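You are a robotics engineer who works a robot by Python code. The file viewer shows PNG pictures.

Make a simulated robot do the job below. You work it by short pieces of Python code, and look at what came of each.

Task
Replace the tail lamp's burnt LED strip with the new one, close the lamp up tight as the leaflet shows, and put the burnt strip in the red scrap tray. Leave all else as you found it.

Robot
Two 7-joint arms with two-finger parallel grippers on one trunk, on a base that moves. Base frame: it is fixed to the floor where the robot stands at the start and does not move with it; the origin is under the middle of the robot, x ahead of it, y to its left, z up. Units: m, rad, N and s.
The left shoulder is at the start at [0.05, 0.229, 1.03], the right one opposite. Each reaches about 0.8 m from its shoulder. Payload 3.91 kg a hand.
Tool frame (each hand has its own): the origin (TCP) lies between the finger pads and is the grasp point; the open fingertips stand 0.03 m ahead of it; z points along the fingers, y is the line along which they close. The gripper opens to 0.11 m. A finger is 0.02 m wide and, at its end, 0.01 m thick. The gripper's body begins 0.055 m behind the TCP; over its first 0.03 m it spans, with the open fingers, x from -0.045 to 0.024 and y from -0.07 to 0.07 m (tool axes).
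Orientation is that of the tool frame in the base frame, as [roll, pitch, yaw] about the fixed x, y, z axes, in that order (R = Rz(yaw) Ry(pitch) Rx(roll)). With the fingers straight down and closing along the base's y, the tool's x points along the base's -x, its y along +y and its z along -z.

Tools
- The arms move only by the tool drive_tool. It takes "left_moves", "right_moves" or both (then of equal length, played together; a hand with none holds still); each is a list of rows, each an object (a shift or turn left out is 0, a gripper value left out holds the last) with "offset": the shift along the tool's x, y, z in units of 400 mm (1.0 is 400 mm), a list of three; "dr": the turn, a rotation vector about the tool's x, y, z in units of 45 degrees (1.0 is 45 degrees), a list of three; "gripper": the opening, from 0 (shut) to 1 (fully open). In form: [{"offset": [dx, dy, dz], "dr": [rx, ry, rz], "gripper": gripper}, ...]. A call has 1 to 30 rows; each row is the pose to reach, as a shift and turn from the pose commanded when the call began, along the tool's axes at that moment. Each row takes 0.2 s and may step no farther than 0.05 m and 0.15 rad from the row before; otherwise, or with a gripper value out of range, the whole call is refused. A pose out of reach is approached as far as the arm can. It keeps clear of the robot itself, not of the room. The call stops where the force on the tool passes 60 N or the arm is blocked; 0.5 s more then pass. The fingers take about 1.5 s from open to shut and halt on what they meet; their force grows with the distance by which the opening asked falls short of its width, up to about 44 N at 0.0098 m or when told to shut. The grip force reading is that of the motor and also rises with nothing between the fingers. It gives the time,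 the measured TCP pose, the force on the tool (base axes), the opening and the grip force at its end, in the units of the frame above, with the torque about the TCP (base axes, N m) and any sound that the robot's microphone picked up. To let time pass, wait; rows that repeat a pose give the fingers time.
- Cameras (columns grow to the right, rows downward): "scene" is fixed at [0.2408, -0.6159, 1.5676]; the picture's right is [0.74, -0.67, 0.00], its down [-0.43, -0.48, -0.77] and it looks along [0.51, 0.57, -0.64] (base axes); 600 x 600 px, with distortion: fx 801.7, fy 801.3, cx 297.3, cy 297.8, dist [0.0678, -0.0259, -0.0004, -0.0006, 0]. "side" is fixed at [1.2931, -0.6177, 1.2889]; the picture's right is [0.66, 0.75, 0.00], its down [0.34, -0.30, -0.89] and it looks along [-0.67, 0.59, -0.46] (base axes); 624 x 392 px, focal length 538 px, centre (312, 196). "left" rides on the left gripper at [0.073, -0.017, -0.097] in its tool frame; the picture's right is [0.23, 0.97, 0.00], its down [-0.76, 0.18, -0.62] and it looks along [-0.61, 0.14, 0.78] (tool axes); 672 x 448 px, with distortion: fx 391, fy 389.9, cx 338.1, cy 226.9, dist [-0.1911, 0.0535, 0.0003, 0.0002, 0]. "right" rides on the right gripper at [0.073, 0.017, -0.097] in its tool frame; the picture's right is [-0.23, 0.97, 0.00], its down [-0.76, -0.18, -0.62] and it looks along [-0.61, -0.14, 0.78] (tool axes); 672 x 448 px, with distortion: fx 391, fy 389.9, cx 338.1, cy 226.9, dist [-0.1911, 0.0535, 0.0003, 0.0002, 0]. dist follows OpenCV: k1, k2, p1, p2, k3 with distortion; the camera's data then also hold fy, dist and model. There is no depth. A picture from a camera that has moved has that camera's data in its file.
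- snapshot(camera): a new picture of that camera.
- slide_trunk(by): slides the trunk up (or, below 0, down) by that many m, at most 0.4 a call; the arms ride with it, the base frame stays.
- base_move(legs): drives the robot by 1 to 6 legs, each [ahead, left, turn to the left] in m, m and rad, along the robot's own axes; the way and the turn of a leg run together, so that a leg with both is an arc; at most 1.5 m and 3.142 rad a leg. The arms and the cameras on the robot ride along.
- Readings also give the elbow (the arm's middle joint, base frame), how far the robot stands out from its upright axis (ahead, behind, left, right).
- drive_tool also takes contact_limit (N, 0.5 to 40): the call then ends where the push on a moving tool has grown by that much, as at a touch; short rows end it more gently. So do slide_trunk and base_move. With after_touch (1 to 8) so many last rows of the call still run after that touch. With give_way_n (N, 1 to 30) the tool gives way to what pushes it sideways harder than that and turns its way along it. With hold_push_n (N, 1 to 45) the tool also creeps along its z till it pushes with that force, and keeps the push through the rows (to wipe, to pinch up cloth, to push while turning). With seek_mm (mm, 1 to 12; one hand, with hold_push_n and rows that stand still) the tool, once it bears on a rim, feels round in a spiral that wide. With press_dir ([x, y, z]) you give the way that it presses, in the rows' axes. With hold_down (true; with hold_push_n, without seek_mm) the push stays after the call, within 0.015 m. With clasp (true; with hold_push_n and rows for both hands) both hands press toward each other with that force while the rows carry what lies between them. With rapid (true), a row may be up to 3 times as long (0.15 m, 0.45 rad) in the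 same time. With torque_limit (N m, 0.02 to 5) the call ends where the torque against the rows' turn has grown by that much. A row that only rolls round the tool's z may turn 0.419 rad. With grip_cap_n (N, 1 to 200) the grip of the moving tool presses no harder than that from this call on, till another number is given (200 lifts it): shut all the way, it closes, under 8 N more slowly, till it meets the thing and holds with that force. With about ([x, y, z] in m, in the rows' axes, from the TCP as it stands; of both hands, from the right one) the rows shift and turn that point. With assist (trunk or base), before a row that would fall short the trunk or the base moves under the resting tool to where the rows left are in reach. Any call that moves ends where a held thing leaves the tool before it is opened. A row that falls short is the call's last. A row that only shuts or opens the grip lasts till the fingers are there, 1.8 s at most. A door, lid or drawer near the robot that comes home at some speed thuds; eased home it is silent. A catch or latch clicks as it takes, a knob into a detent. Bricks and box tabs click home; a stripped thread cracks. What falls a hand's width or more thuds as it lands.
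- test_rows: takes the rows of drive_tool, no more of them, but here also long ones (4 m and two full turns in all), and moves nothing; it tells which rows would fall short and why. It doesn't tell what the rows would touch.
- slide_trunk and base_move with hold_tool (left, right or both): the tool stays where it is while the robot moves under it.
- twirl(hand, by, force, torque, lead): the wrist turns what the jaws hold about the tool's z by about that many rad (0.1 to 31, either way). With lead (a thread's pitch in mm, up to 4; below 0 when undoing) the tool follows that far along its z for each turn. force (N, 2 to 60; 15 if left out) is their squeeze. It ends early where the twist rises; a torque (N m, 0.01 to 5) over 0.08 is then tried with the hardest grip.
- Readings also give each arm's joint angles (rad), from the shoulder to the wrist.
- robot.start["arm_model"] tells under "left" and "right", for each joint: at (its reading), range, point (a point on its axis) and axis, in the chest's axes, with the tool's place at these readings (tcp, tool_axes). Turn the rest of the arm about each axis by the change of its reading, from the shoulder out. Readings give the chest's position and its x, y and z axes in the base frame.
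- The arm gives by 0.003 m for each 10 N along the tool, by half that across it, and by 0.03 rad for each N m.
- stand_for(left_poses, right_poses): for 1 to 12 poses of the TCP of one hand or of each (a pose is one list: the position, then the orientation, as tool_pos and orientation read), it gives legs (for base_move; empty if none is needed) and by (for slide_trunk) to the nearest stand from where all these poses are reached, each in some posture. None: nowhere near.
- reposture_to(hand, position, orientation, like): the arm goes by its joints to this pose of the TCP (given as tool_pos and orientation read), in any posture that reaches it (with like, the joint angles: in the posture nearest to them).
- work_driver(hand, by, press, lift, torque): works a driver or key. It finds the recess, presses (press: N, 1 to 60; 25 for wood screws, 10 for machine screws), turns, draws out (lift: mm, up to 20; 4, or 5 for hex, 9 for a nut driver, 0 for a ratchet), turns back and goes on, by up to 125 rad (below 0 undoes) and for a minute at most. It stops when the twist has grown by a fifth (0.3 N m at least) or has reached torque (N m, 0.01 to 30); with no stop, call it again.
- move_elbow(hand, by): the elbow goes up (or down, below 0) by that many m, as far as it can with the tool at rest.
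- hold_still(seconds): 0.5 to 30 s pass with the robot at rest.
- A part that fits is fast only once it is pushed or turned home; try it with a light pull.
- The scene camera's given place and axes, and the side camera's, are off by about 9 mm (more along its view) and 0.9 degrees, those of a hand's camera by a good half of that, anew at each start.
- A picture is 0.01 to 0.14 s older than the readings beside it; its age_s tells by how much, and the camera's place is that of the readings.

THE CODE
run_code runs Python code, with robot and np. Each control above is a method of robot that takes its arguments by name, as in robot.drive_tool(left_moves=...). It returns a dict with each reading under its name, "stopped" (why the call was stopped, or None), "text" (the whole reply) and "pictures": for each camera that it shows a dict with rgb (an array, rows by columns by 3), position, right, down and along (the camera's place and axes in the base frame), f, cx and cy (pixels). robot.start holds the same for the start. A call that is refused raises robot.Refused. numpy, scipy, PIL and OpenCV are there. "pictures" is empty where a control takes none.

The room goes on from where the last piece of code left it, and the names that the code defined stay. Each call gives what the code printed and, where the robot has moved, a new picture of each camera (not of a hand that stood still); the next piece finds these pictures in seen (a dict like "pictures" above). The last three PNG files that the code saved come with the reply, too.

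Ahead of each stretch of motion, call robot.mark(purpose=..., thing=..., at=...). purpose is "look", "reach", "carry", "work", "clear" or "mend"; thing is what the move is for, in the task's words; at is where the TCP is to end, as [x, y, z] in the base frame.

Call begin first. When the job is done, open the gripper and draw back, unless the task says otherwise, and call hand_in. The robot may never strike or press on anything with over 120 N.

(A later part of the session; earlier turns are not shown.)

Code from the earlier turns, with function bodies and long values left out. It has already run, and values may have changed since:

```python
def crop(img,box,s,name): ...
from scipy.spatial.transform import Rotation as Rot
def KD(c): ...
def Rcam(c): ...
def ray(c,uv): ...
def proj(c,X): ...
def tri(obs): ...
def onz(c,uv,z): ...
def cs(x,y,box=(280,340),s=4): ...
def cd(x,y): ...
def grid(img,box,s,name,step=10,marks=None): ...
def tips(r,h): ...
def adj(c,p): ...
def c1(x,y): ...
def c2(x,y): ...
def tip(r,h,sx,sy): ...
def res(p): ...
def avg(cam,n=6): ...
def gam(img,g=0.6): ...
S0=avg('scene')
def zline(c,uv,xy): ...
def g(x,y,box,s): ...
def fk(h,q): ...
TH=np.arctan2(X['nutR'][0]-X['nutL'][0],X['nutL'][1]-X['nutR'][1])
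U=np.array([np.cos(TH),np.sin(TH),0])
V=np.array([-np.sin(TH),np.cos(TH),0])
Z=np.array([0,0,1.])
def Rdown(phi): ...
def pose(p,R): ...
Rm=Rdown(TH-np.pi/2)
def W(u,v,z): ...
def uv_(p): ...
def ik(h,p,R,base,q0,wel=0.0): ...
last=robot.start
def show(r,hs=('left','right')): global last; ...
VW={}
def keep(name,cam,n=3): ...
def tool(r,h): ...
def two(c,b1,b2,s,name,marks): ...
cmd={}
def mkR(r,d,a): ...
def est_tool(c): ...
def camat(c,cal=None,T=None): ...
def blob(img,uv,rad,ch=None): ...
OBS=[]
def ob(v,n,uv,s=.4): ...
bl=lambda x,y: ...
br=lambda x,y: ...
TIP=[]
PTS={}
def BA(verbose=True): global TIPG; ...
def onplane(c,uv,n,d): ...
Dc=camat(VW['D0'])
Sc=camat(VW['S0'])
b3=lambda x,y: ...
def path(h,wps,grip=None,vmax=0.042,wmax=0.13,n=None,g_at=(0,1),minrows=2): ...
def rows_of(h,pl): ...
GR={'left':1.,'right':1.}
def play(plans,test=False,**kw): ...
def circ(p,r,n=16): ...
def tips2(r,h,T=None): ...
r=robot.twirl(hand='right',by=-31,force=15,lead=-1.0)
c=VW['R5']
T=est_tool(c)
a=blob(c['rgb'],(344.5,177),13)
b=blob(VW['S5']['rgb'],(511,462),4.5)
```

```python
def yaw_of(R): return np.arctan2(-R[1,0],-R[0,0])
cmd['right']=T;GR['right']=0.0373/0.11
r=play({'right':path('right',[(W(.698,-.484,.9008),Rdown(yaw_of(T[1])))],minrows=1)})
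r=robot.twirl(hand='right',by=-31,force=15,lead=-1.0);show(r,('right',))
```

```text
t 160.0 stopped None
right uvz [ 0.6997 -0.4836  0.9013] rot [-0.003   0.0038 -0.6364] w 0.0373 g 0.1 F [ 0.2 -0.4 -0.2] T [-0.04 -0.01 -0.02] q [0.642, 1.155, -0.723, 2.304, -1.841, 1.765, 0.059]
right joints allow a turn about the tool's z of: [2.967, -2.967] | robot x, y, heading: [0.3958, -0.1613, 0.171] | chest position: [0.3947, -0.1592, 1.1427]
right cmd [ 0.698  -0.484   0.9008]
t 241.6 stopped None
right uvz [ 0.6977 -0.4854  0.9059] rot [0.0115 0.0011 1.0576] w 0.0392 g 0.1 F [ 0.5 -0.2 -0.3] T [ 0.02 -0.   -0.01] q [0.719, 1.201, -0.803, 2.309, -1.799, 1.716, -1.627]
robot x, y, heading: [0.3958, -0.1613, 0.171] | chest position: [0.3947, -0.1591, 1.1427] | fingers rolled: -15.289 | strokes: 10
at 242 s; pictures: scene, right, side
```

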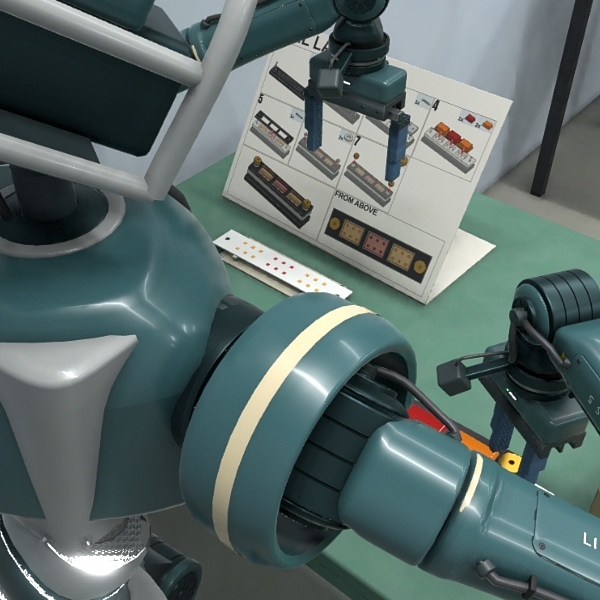

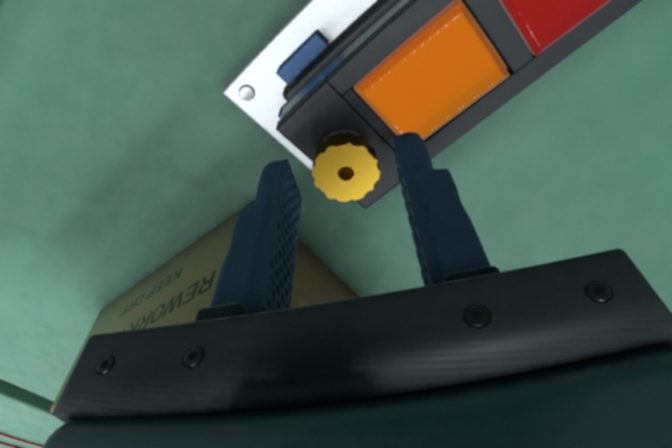

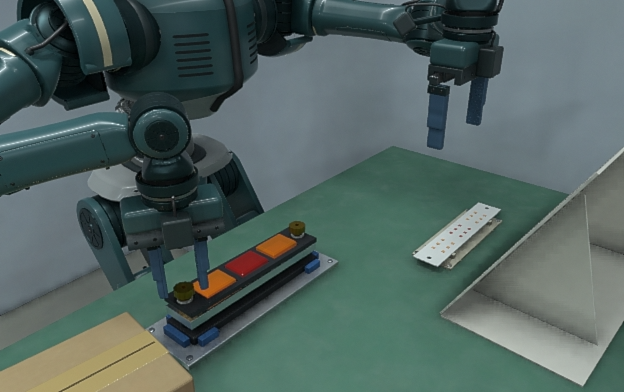

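```python
keep('R6','right');keep('D6','side');keep('S6','scene')
c=VW['R6'];T=est_tool(c);print(uv_(T[0]))
a=blob(c['rgb'],(346,173),13);b=blob(VW['S6']['rgb'],(511,461),4.5);d=blob(VW['D6']['rgb'],(183.5,286),3.6);print(a,b,d)
print(uv_(zline(camat(c),a,PTS['nutR'][:2])),uv_(zline(Sc,b,PTS['nutR'][:2])),uv_(zline(Dc,d,PTS['nutR'][:2])),uv_(tri([(Sc,b),(Dc,d)])[0]))
grid(gam(c['rgb'],.6),(250,100,450,230),6,'a.png')
grid(gam(VW['D6']['rgb']),(150,255,230,335),12,'b.png')
```

```text
[ 0.698  -0.4858  0.9053]
[345.5367 173.1813] [511.0991 461.8502] [182.9343 286.2928]
[ 0.6977 -0.4842  0.8803] [ 0.698  -0.4843  0.8788] [ 0.6977 -0.4842  0.8791] [ 0.6978 -0.4843  0.8791]
at 242 s; pictures: a.png, b.png
```

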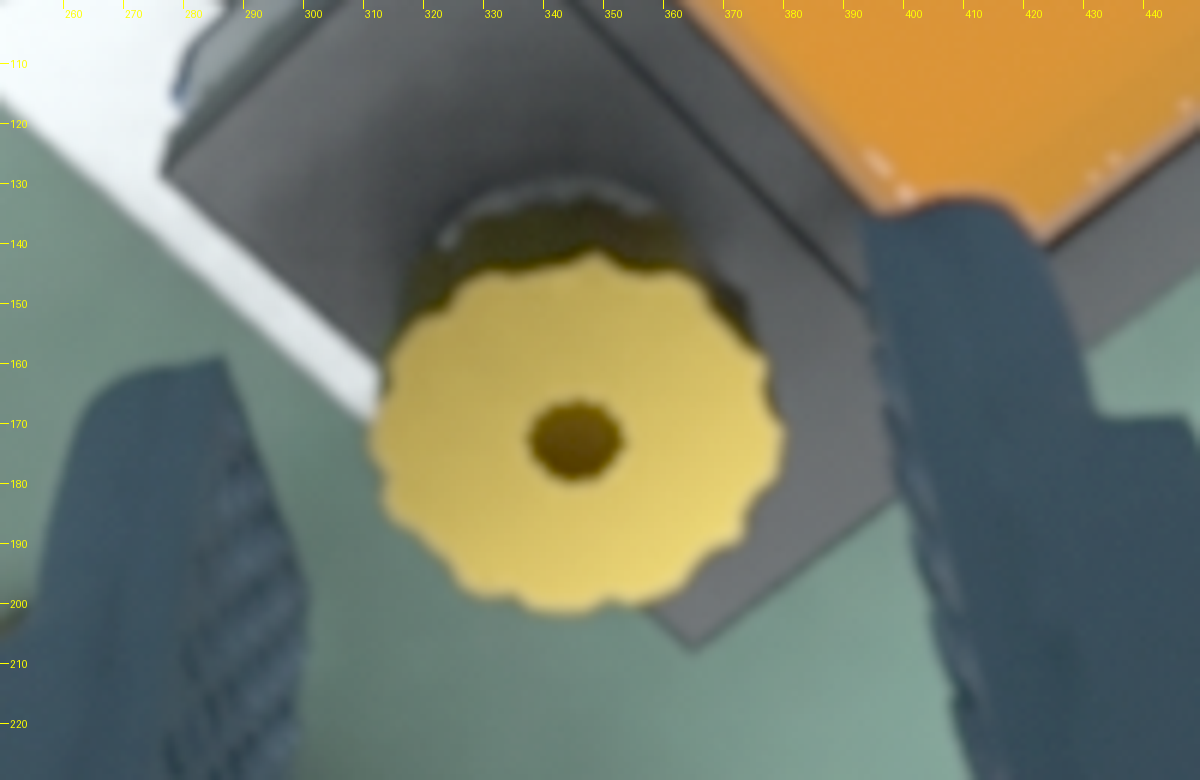

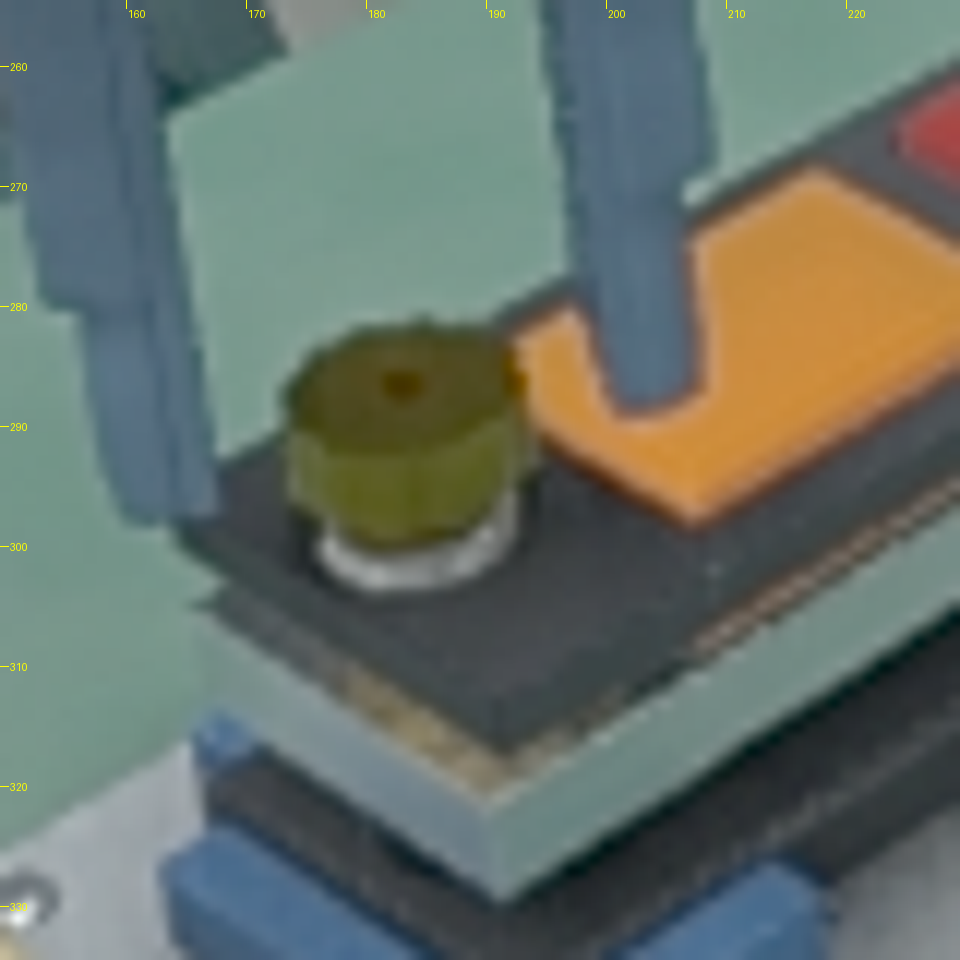

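```python
cmd['right']=T;GR['right']=0.0392/0.11
Ry=Rdown(yaw_of(T[1]))
robot.mark(purpose='reach',thing="tail lamp's right thumb nut",at=list(map(float,W(.6978,-.4842,.8998))))
pl=path('right',[(W(.6978,-.4842,.8998),Ry)],minrows=2)
pl+=[(pl[-1][0],pl[-1][1],0.0)]
r=play({'right':pl},grip_cap_n=20)
robot.mark(purpose='carry',thing="tail lamp's right thumb nut",at=list(map(float,W(.80,-.45,.835))))
r=play({'right':path('right',[(cmd['right'][0]+0.016*Z,None)],n=6)},contact_limit=5)
```

```text
t 243.5 stopped None
right uvz [ 0.6981 -0.4836  0.8985] rot [-0.0015 -0.0016  1.0586] w 0.0251 g 17.1 F [ 0.5  0.5 -0.3] T [-0.03 -0.02 -0.02] q [0.71, 1.192, -0.817, 2.311, -1.829, 1.71, -1.62]
right joints allow a turn about the tool's z of: [4.712, -1.396] | robot x, y, heading: [0.3958, -0.1613, 0.171] | chest position: [0.3947, -0.1592, 1.1427]
right cmd [ 0.6978 -0.4842  0.8998]
t 245.3 stopped None
right uvz [ 0.6977 -0.4837  0.9167] rot [-0.0015 -0.0016  1.0586] w 0.0251 g 17.2 F [ 0.4  0.8 -1.3] T [0.   0.01 0.01] q [0.747, 1.192, -0.792, 2.32, -1.78, 1.751, -1.611]
right joints allow a turn about the tool's z of: [4.538, -1.396] | robot x, y, heading: [0.3958, -0.1613, 0.171] | chest position: [0.3948, -0.1592, 1.1427]
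right cmd [ 0.6978 -0.4842  0.9158]
at 245 s; pictures: scene, right, side
```

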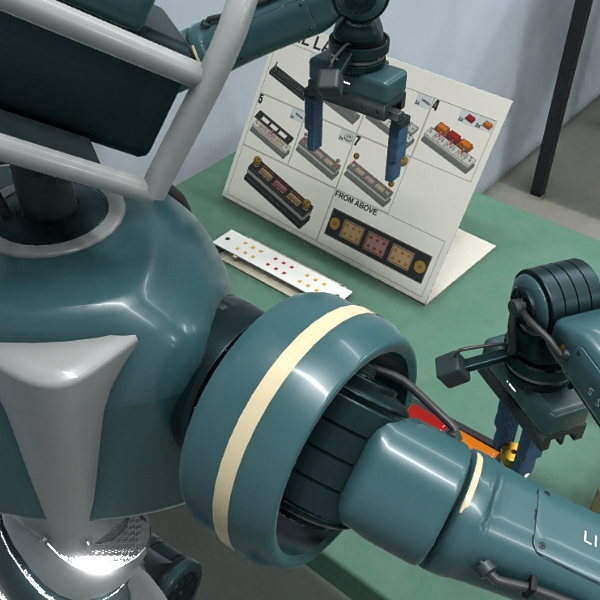

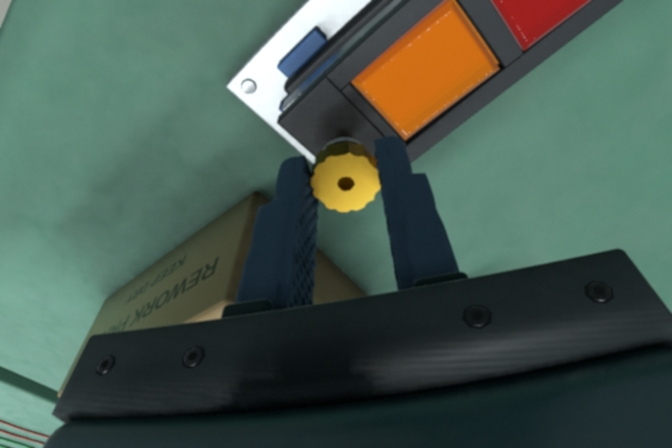

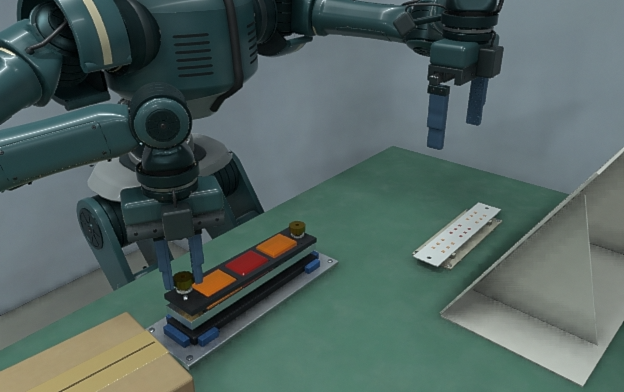

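```python
keep('R7','right');keep('D7','side');keep('S7','scene')
grid(gam(VW['R7']['rgb'],.6),(230,60,450,230),6,'a.png')
grid(gam(VW['D7']['rgb']),(150,255,230,345),12,'b.png')
grid(gam(VW['D7']['rgb']),(140,205,345,370),6,'c.png')
```

```text
at 245 s; pictures: a.png, b.png, c.png
```

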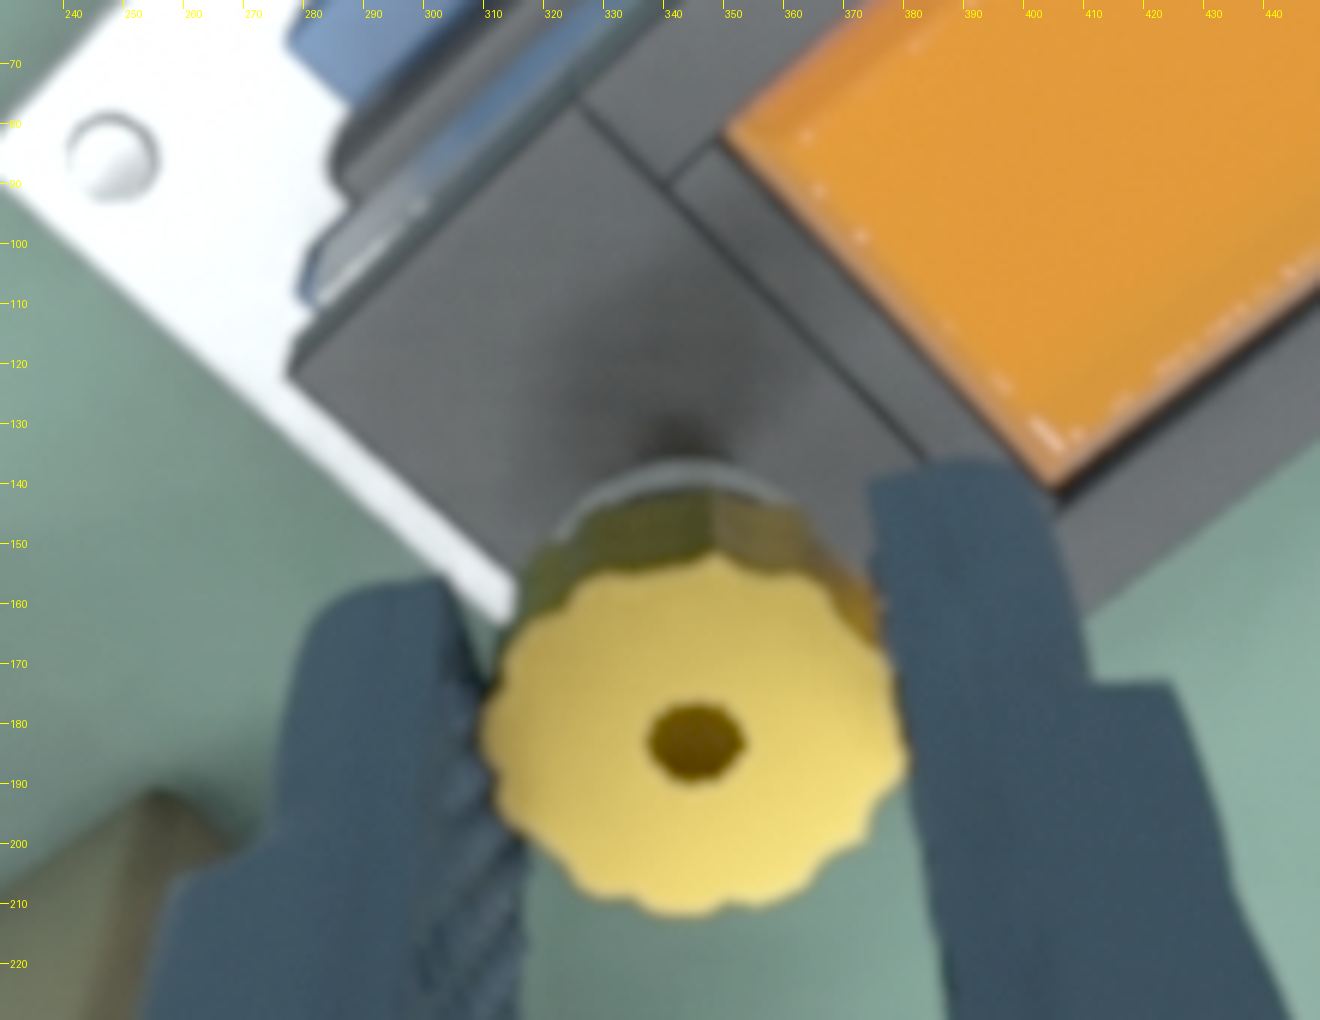

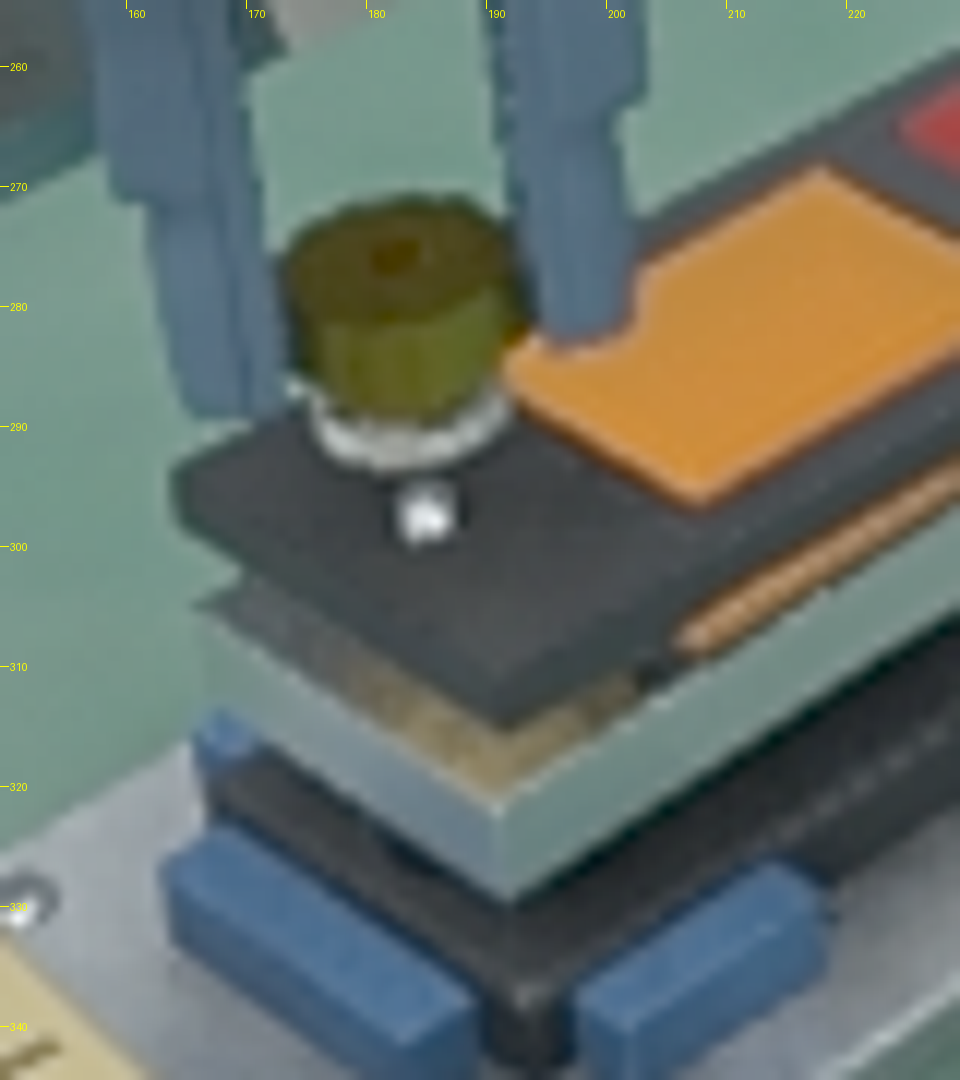

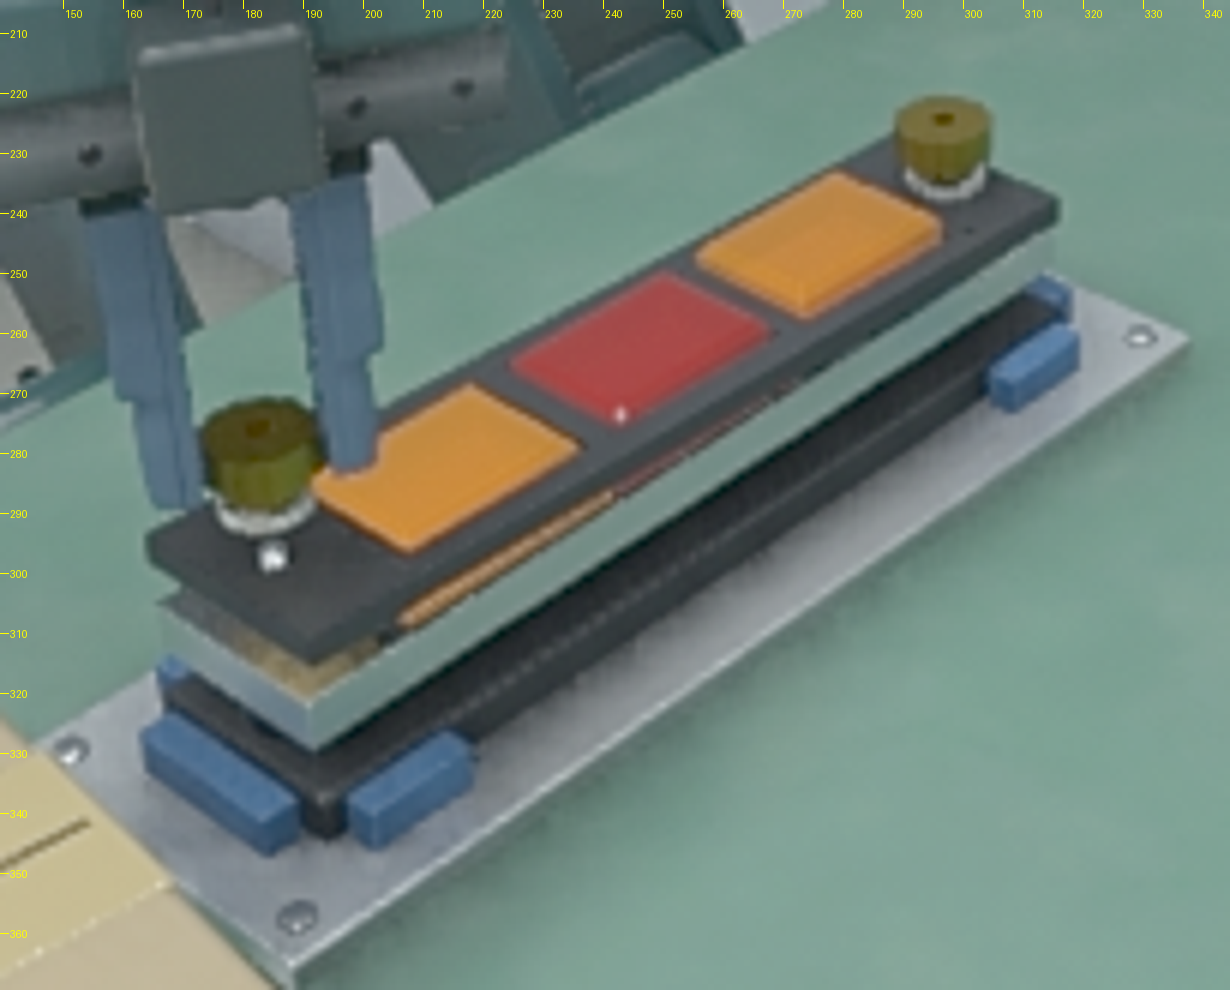

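```python
nutR_in_hand=OBS and blob(VW['R7']['rgb'],(345.5,183),13);print(nutR_in_hand)
p=cmd['right'][0]
pl=path('right',[(W(.765,-.47,.914),Rdown(TH-np.pi/2+0.45)),(W(.80,-.46,.885),Rm),(W(.80,-.46,.849),Rm)],vmax=.018,wmax=.12)
print(len(pl))
r=play({'right':pl})
keep('D8','side');grid(gam(VW['D8']['rgb']),(200,290,300,390),10,'a.png')
```

```text
[345.5373 183.4166]
14
t 248.3 stopped None
right uvz [ 0.7999 -0.4585  0.8484] rot [-0.004  -0.0026  0.0046] w 0.0251 g 17.4 F [-0.2  0.6 -0.2] T [-0.02  0.   -0.05] q [0.86, 0.899, -1.0, 1.883, -1.983, 1.677, -0.712]
right joints allow a turn about the tool's z of: [3.84, -2.269] | robot x, y, heading: [0.3958, -0.1613, 0.171] | chest position: [0.3948, -0.1591, 1.143]
right cmd [ 0.8   -0.46   0.849]
at 248 s; pictures: scene, right, side, a.png
```

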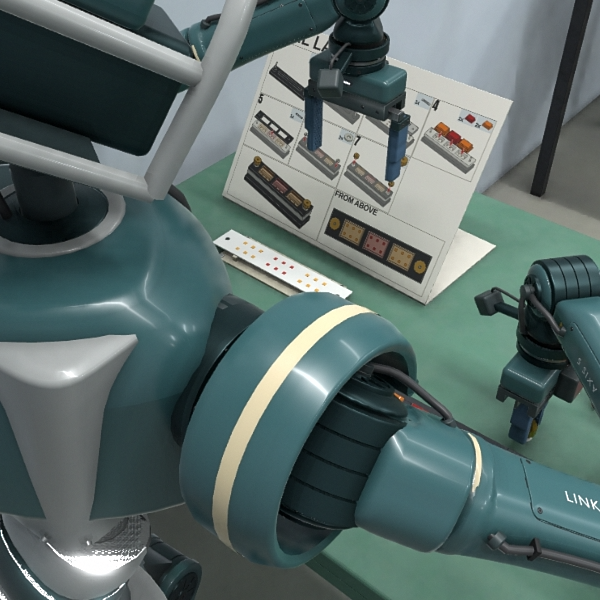

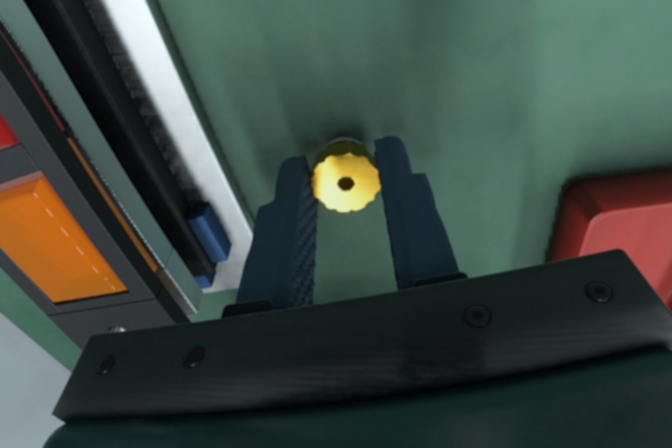

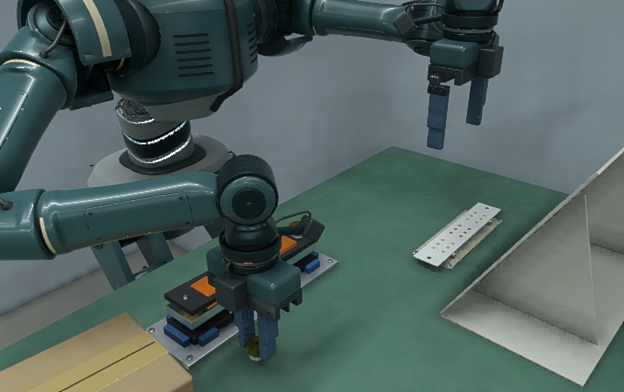

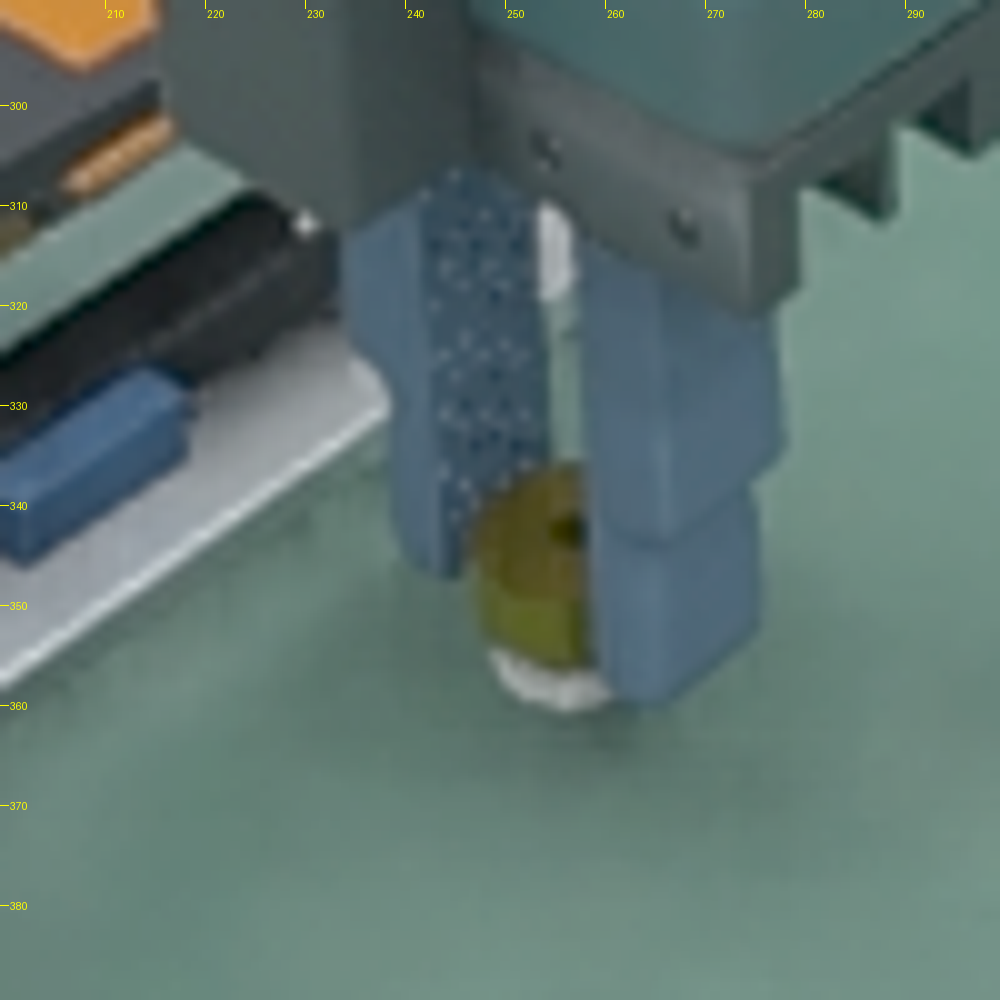

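```python
def lin(h,d,n,g=None):
    p,R=cmd[h];return [(p+np.array(d)*(i+1)/n,R,g) for i in range(n)]
r=play({'right':lin('right',-0.014*Z,8)},contact_limit=2.5);print(r['right_elbow'])
```

```text
STOPPED: cmd from reading
t 250.4 stopped stopped in row 8 (right hand): the force on the tool changed by as much as was asked; the commanded pose now lies on the row's line, as far along as the tool got
right uvz [ 0.8006 -0.4583  0.8391] rot [-0.004  -0.0046  0.0047] w 0.0251 g 17.0 F [-0.4 -0.5  0.3] T [ 0.01  0.01 -0.01] q [0.845, 0.895, -1.011, 1.871, -1.998, 1.655, -0.719]
right joints allow a turn about the tool's z of: [3.84, -2.269] | robot x, y, heading: [0.3958, -0.1613, 0.171] | chest position: [0.3947, -0.1591, 1.143] | stopped in row 8 (right hand): the force on the tool changed by as much as was asked; the commanded pose now lies on the row's line, as far along as the tool got
right cmd [ 0.8006 -0.4583  0.8391]
[0.6825, -0.5773, 1.0122]
at 250 s; pictures: scene, right, side
```

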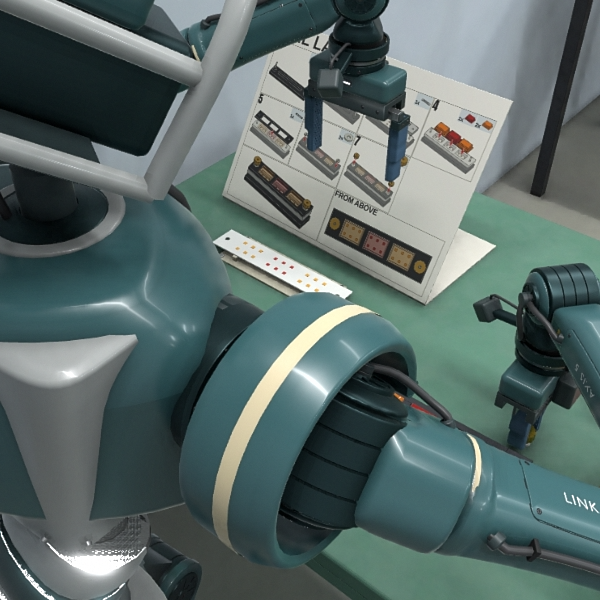

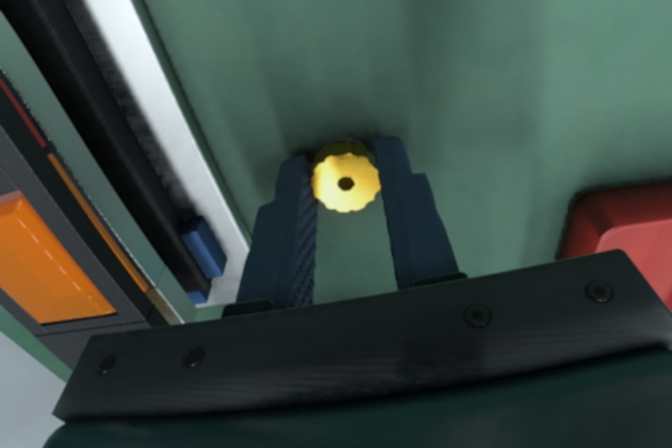

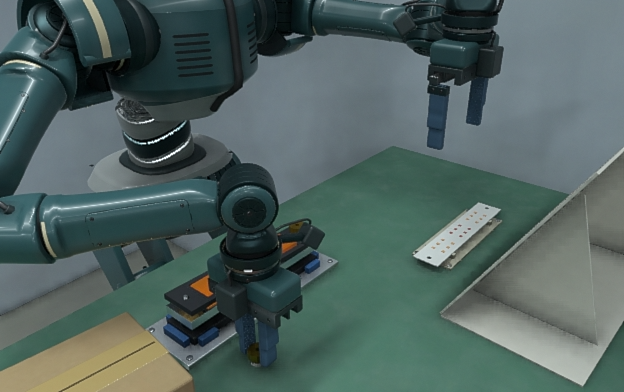

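```python
cmd['right']=(W(.80,-.46,.8391),Rm.copy());nutR_put=cmd['right']
keep('R9','right');keep('D9','side')
robot.mark(purpose='clear',thing="tail lamp's right thumb nut",at=list(map(float,W(.72,-.62,.98))))
GR['right']=0.025/0.11
r=play({'right':[(cmd['right'][0],Rm,0.04/0.11)]})
Ts=[est_tool(VW['L1']),tool(last,'left')]
cmd['left']=(np.mean([Ts[0][0],Ts[0][0],Ts[1][0]],0),Rdown(np.mean([yaw_of(t[1]) for t in Ts])))
robot.mark(purpose='reach',thing="tail lamp's left thumb nut",at=list(map(float,W(.699,-.268,.8955))))
plR=path('right',[(W(.80,-.46,.90),None),(W(.79,-.49,.96),None),(W(.72,-.62,.98),None)],grip=0.066,g_at=(.3,1))
plL=path('left',[(W(.699,-.268,.95),Rm)],grip=0.04)
print(len(plR),len(plL))
play({'right':plR,'left':plL},test=True)
```

```text
t 250.9 stopped None
right uvz [ 0.8006 -0.4583  0.8391] rot [-0.004  -0.0046  0.0047] w 0.0402 g 0.1 F [-0.4  0.7  0.2] T [ 0.01  0.01 -0.01] q [0.845, 0.895, -1.011, 1.871, -1.998, 1.655, -0.717]
right joints allow a turn about the tool's z of: [3.84, -2.269] | robot x, y, heading: [0.3958, -0.1613, 0.171] | chest position: [0.3947, -0.1591, 1.143]
right cmd [ 0.8    -0.46    0.8391]
9 15
every row is in reach
at 251 s; pictures: scene, right, side
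```

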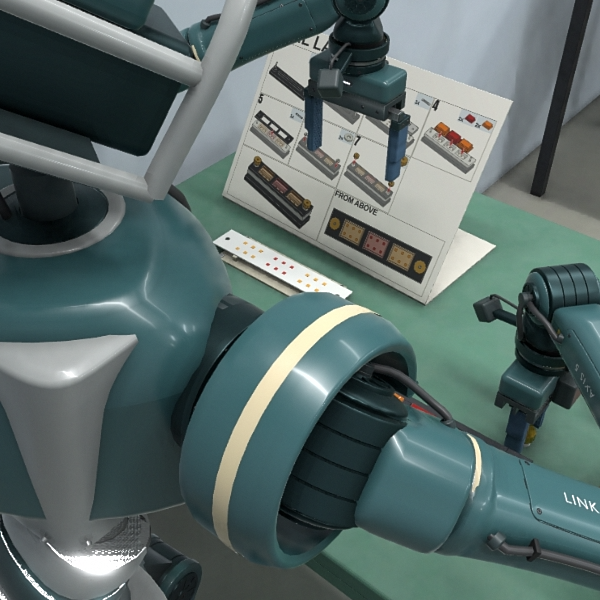

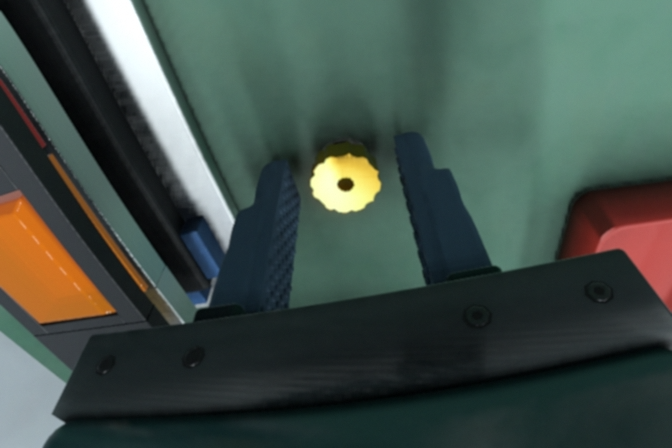

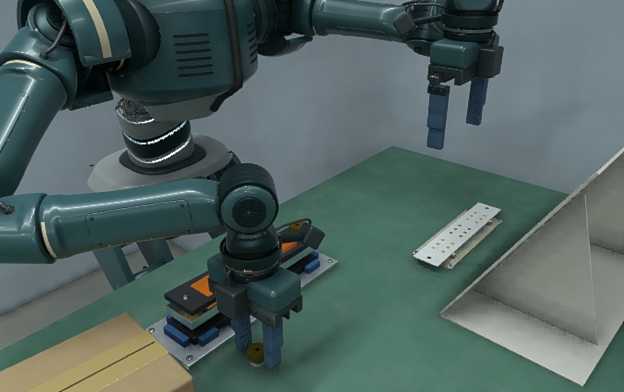

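```python
keep('R10','right');keep('D10','side')
r=play({'right':plR,'left':plL})
keep('L11','left');keep('D11','side');keep('R11','right');keep('S11','scene')
grid(gam(VW['D11']['rgb']),(230,330,285,385),14,'a.png')
grid(gam(VW['L11']['rgb'],.7),(240,40,460,260),5,'b.png')
```

```text
t 254.4 stopped None
right uvz [ 0.7208 -0.6171  0.9798] rot [-0.005   0.0006  0.0006] w 0.0659 g 0.0 F [-0.2 -1.3 -0.3] T [-0.04 -0.02  0.  ] q [0.956, 1.552, -0.855, 2.07, -1.536, 1.669, -1.033]
left uvz [ 0.6988 -0.2683  0.9479] rot [ 0.005  -0.0006  0.0016] w 0.0397 g 0.1 F [0.3 0.4 0.7] T [ 0.02 -0.    0.  ] q [1.484, 0.094, -1.506, 1.834, 1.499, -1.651, 0.143]
left joints allow a turn about the tool's z of: [3.142, -2.793] | right joints allow a turn about the tool's z of: [4.014, -1.92] | robot x, y, heading: [0.3958, -0.1613, 0.171] | chest position: [0.3948, -0.159, 1.1421]
right cmd [ 0.72 -0.62  0.98]
left cmd [ 0.699 -0.268  0.95 ]
at 254 s; pictures: scene, right, left, side, a.png, b.png
```

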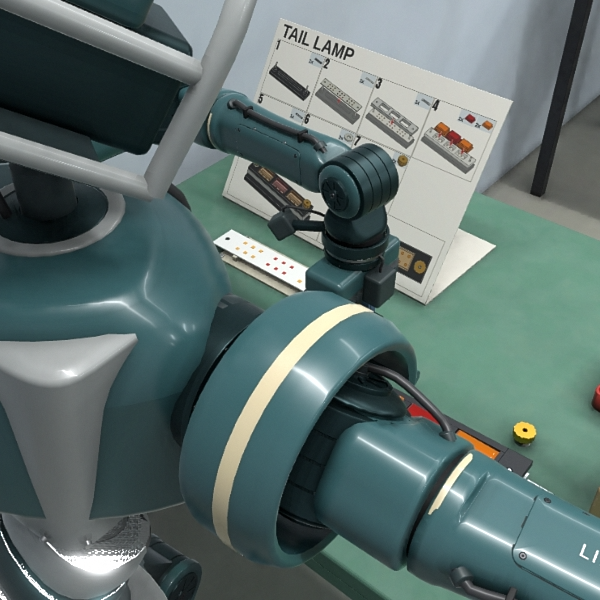

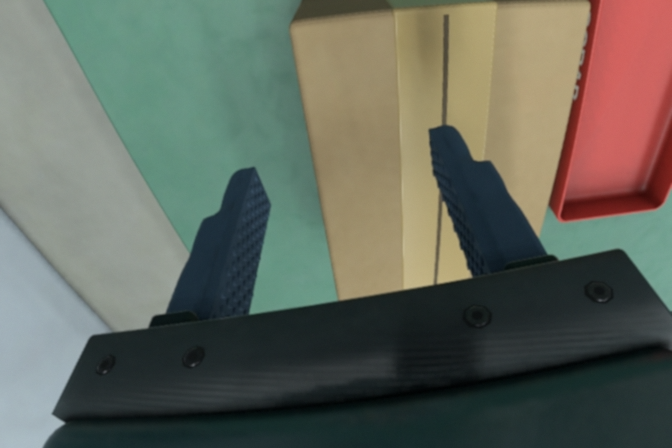

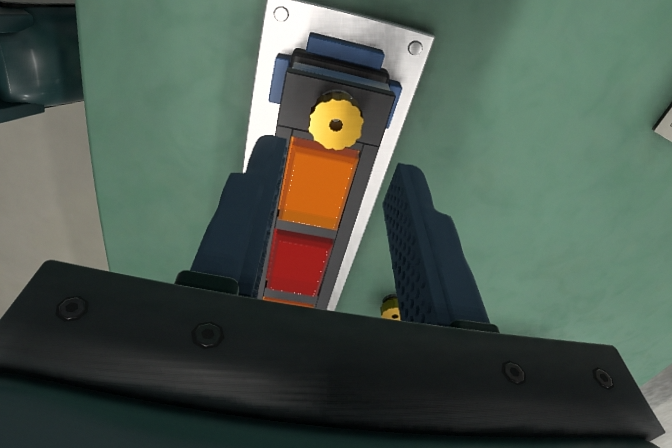

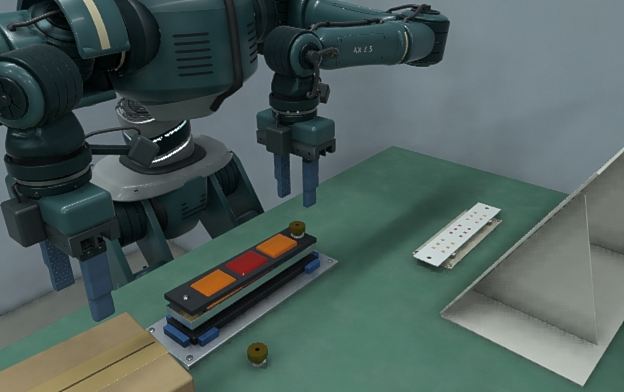

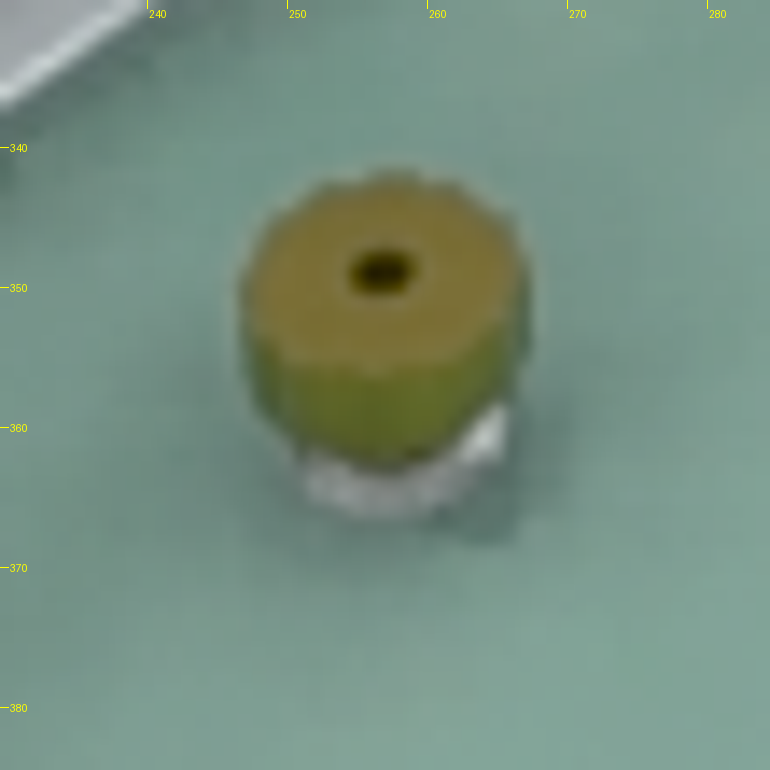

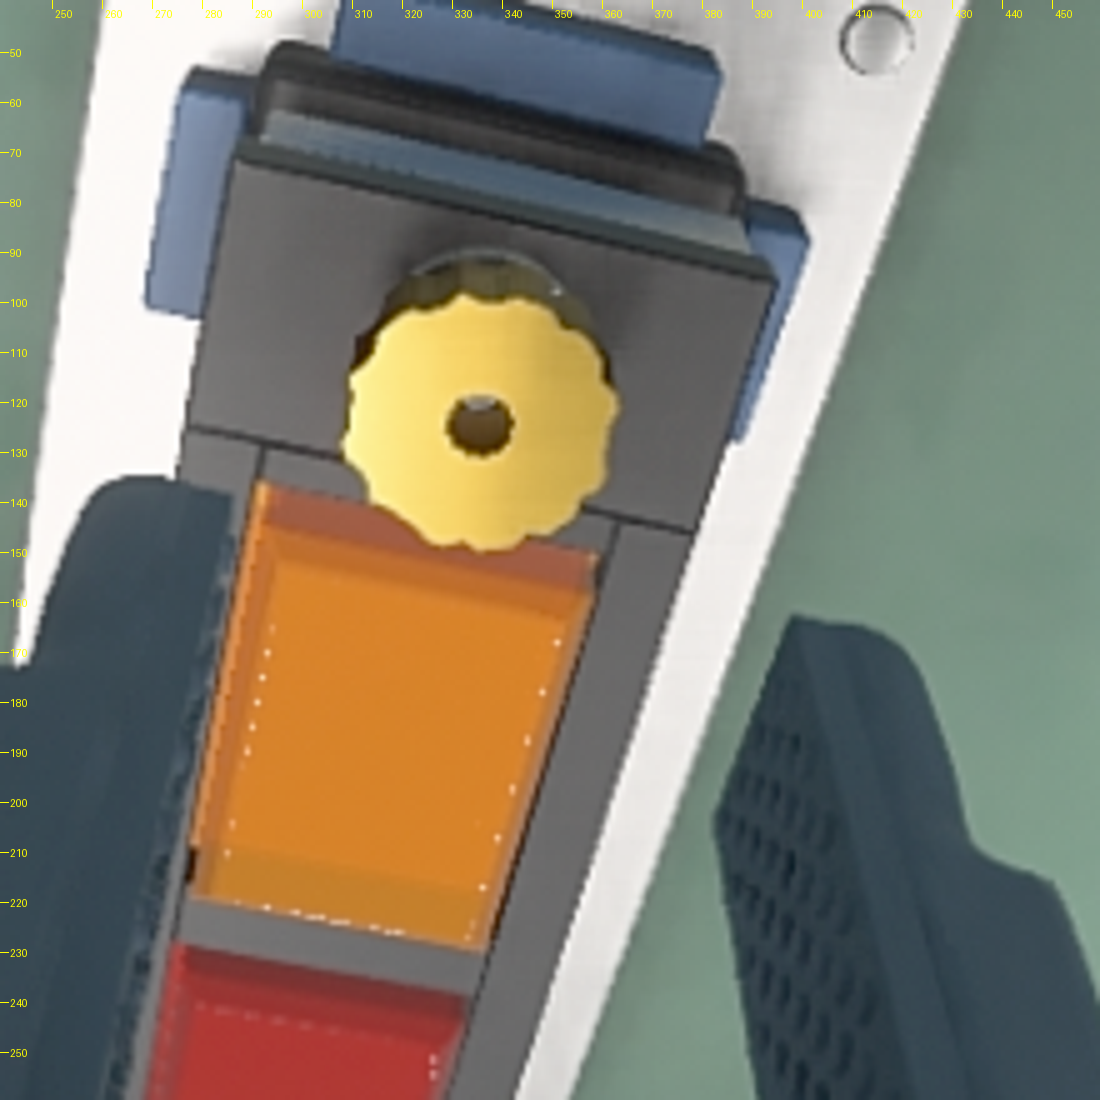

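```python
def sync(h,view,w=0.7):
    p,R=est_tool(VW[view]);cmd[h]=(cmd[h][0]*(1-w)+w*p,R);print(h,'synced',uv_(cmd[h][0]),Rot.from_matrix(R@Rm.T).as_rotvec()@np.array([U,V,Z]).T)
b5=lambda x,y:cs(x,y,(240,40),5)
ob('L11','nutL',b5(480,425),.3)
for v in('S11','D11'):
    c=VW[v];pp=proj(camat(c),W(.8005,-.459,.8185));ob(v,'nutRt',blob(c['rgb'],pp,4.5 if v[0]=='S' else 4),.2)
ob('R10','nutRt',blob(VW['R10']['rgb'],(345,184),13),.3)
ob('L11','screw farL',b5(877,40),.6);ob('D0','screw farL',cd(1000,306),.6)
ob('L11','screw nearL',(280.5,14),.8);ob('S0','screw nearL',cs(95,296),.6)
TIP+=[('L11','left',1,-1,b5(235,492),.7),('L11','left',1,1,b5(793,615),.7),('L11','left',-1,1,b5(713,822),.7),
      ('R4','right',1,-1,cs(229,357,(250,100),6),.7),('R4','right',1,1,cs(850,213,(250,100),6),.7),('R4','right',-1,-1,cs(309,600,(250,100),6),1.2)]
BA()
for k in('nutL','nutR','nutRt','holeL','holeR','screw farL','screw nearL'):print(k,uv_(PTS[k]))
sync('left','L11');sync('right','R11')
print(uv_(VW['L11']['Tf'][0]))
```

```text
S0 rms 0.16 []
D0 rms 0.2 [('holeL', array([0. , 0.7]))]
L1 rms 0.05 []
R2 rms 0.47 []
R1 rms 1.27 []
R3 rms 0.02 []
L11 rms 0.09 []
S11 rms 0.07 []
D11 rms 0.04 []
R10 rms 0.05 []
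tip R1 right 1 -1 [-1.0896 -1.3664]
tip R1 right -1 -1 [-1.291  -0.5065]
tip L11 left 1 1 [-1.5413 -0.2533]
tip R4 right 1 -1 [-0.3066 -1.4823]
tip R4 right -1 -1 [ 0.5574 -1.437 ]
cost 59.64259568632788 tip [0.0096 0.0305 0.0006]
scene [ 0.0012  0.0084  0.0043 -0.0111 -0.0005 -0.0034]
side [-0.0017 -0.0016  0.0028  0.0035 -0.004   0.0051]
left [ 0.0003 -0.0003  0.0007  0.0012  0.0022 -0.0021]
right [-0.0022  0.0015 -0.0032 -0.0016  0.0004  0.0023]
nutL [ 0.6988 -0.2685  0.8737]
nutR [ 0.6978 -0.4841  0.8738]
nutRt [ 0.8004 -0.4596  0.8179]
holeL [0.8602 0.0808 0.8129]
holeR [ 0.8591 -0.1349  0.8127]
screw farL [ 0.7391 -0.2368  0.8074]
screw nearL [ 0.6589 -0.2364  0.8082]
left synced [ 0.699  -0.2688  0.949 ] [ 0.0037 -0.0021  0.0018]
right synced [ 0.7205 -0.6184  0.9799] [-0.0057 -0.0001  0.0008]
[ 0.6993 -0.2688  0.9484]
at 254 s; pictures: none, as the robot has not moved
```

```python
r=play({'left':path('left',[(W(.6988,-.2685,.8953),Rm)],vmax=.02)})
keep('L12','left');keep('D12','side')
c=VW['L12'];T=est_tool(c);a=blob(c['rgb'],proj(camat(c),PTS['nutL']),13);X_=onz(camat(c),a,0.8737);print(a,uv_(T[0]),uv_(X_),T[1].T@(X_-T[0]))
grid(gam(c['rgb'],.6),(230,100,450,240),6,'a.png',marks=proj(camat(c),np.r_[tips2(last,'left',T),circ(PTS['nutL'],.0132),[PTS['nutL']]]))
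grid(gam(VW['D12']['rgb']),(260,195,340,265),12,'b.png',marks=proj(camat(VW['D12']),tips2(last,'left',T)))
```

```text
t 255.7 stopped None
left uvz [ 0.6988 -0.2666  0.896 ] rot [-0.001   0.0056 -0.0064] w 0.0397 g 0.0 F [0.6 0.  0.2] T [ 0.01 -0.    0.01] q [1.396, 0.106, -1.59, 1.82, 1.398, -1.576, 0.117]
left joints allow a turn about the tool's z of: [3.142, -2.967] | robot x, y, heading: [0.3958, -0.1613, 0.171] | chest position: [0.3948, -0.159, 1.1421]
left cmd [ 0.6988 -0.2685  0.8953]
[335.5231 186.1598] [ 0.6986 -0.2668  0.8964] [ 0.6983 -0.2678  0.8737] [-0.001  -0.0002  0.0227]
at 256 s; pictures: scene, left, side, a.png, b.png
```

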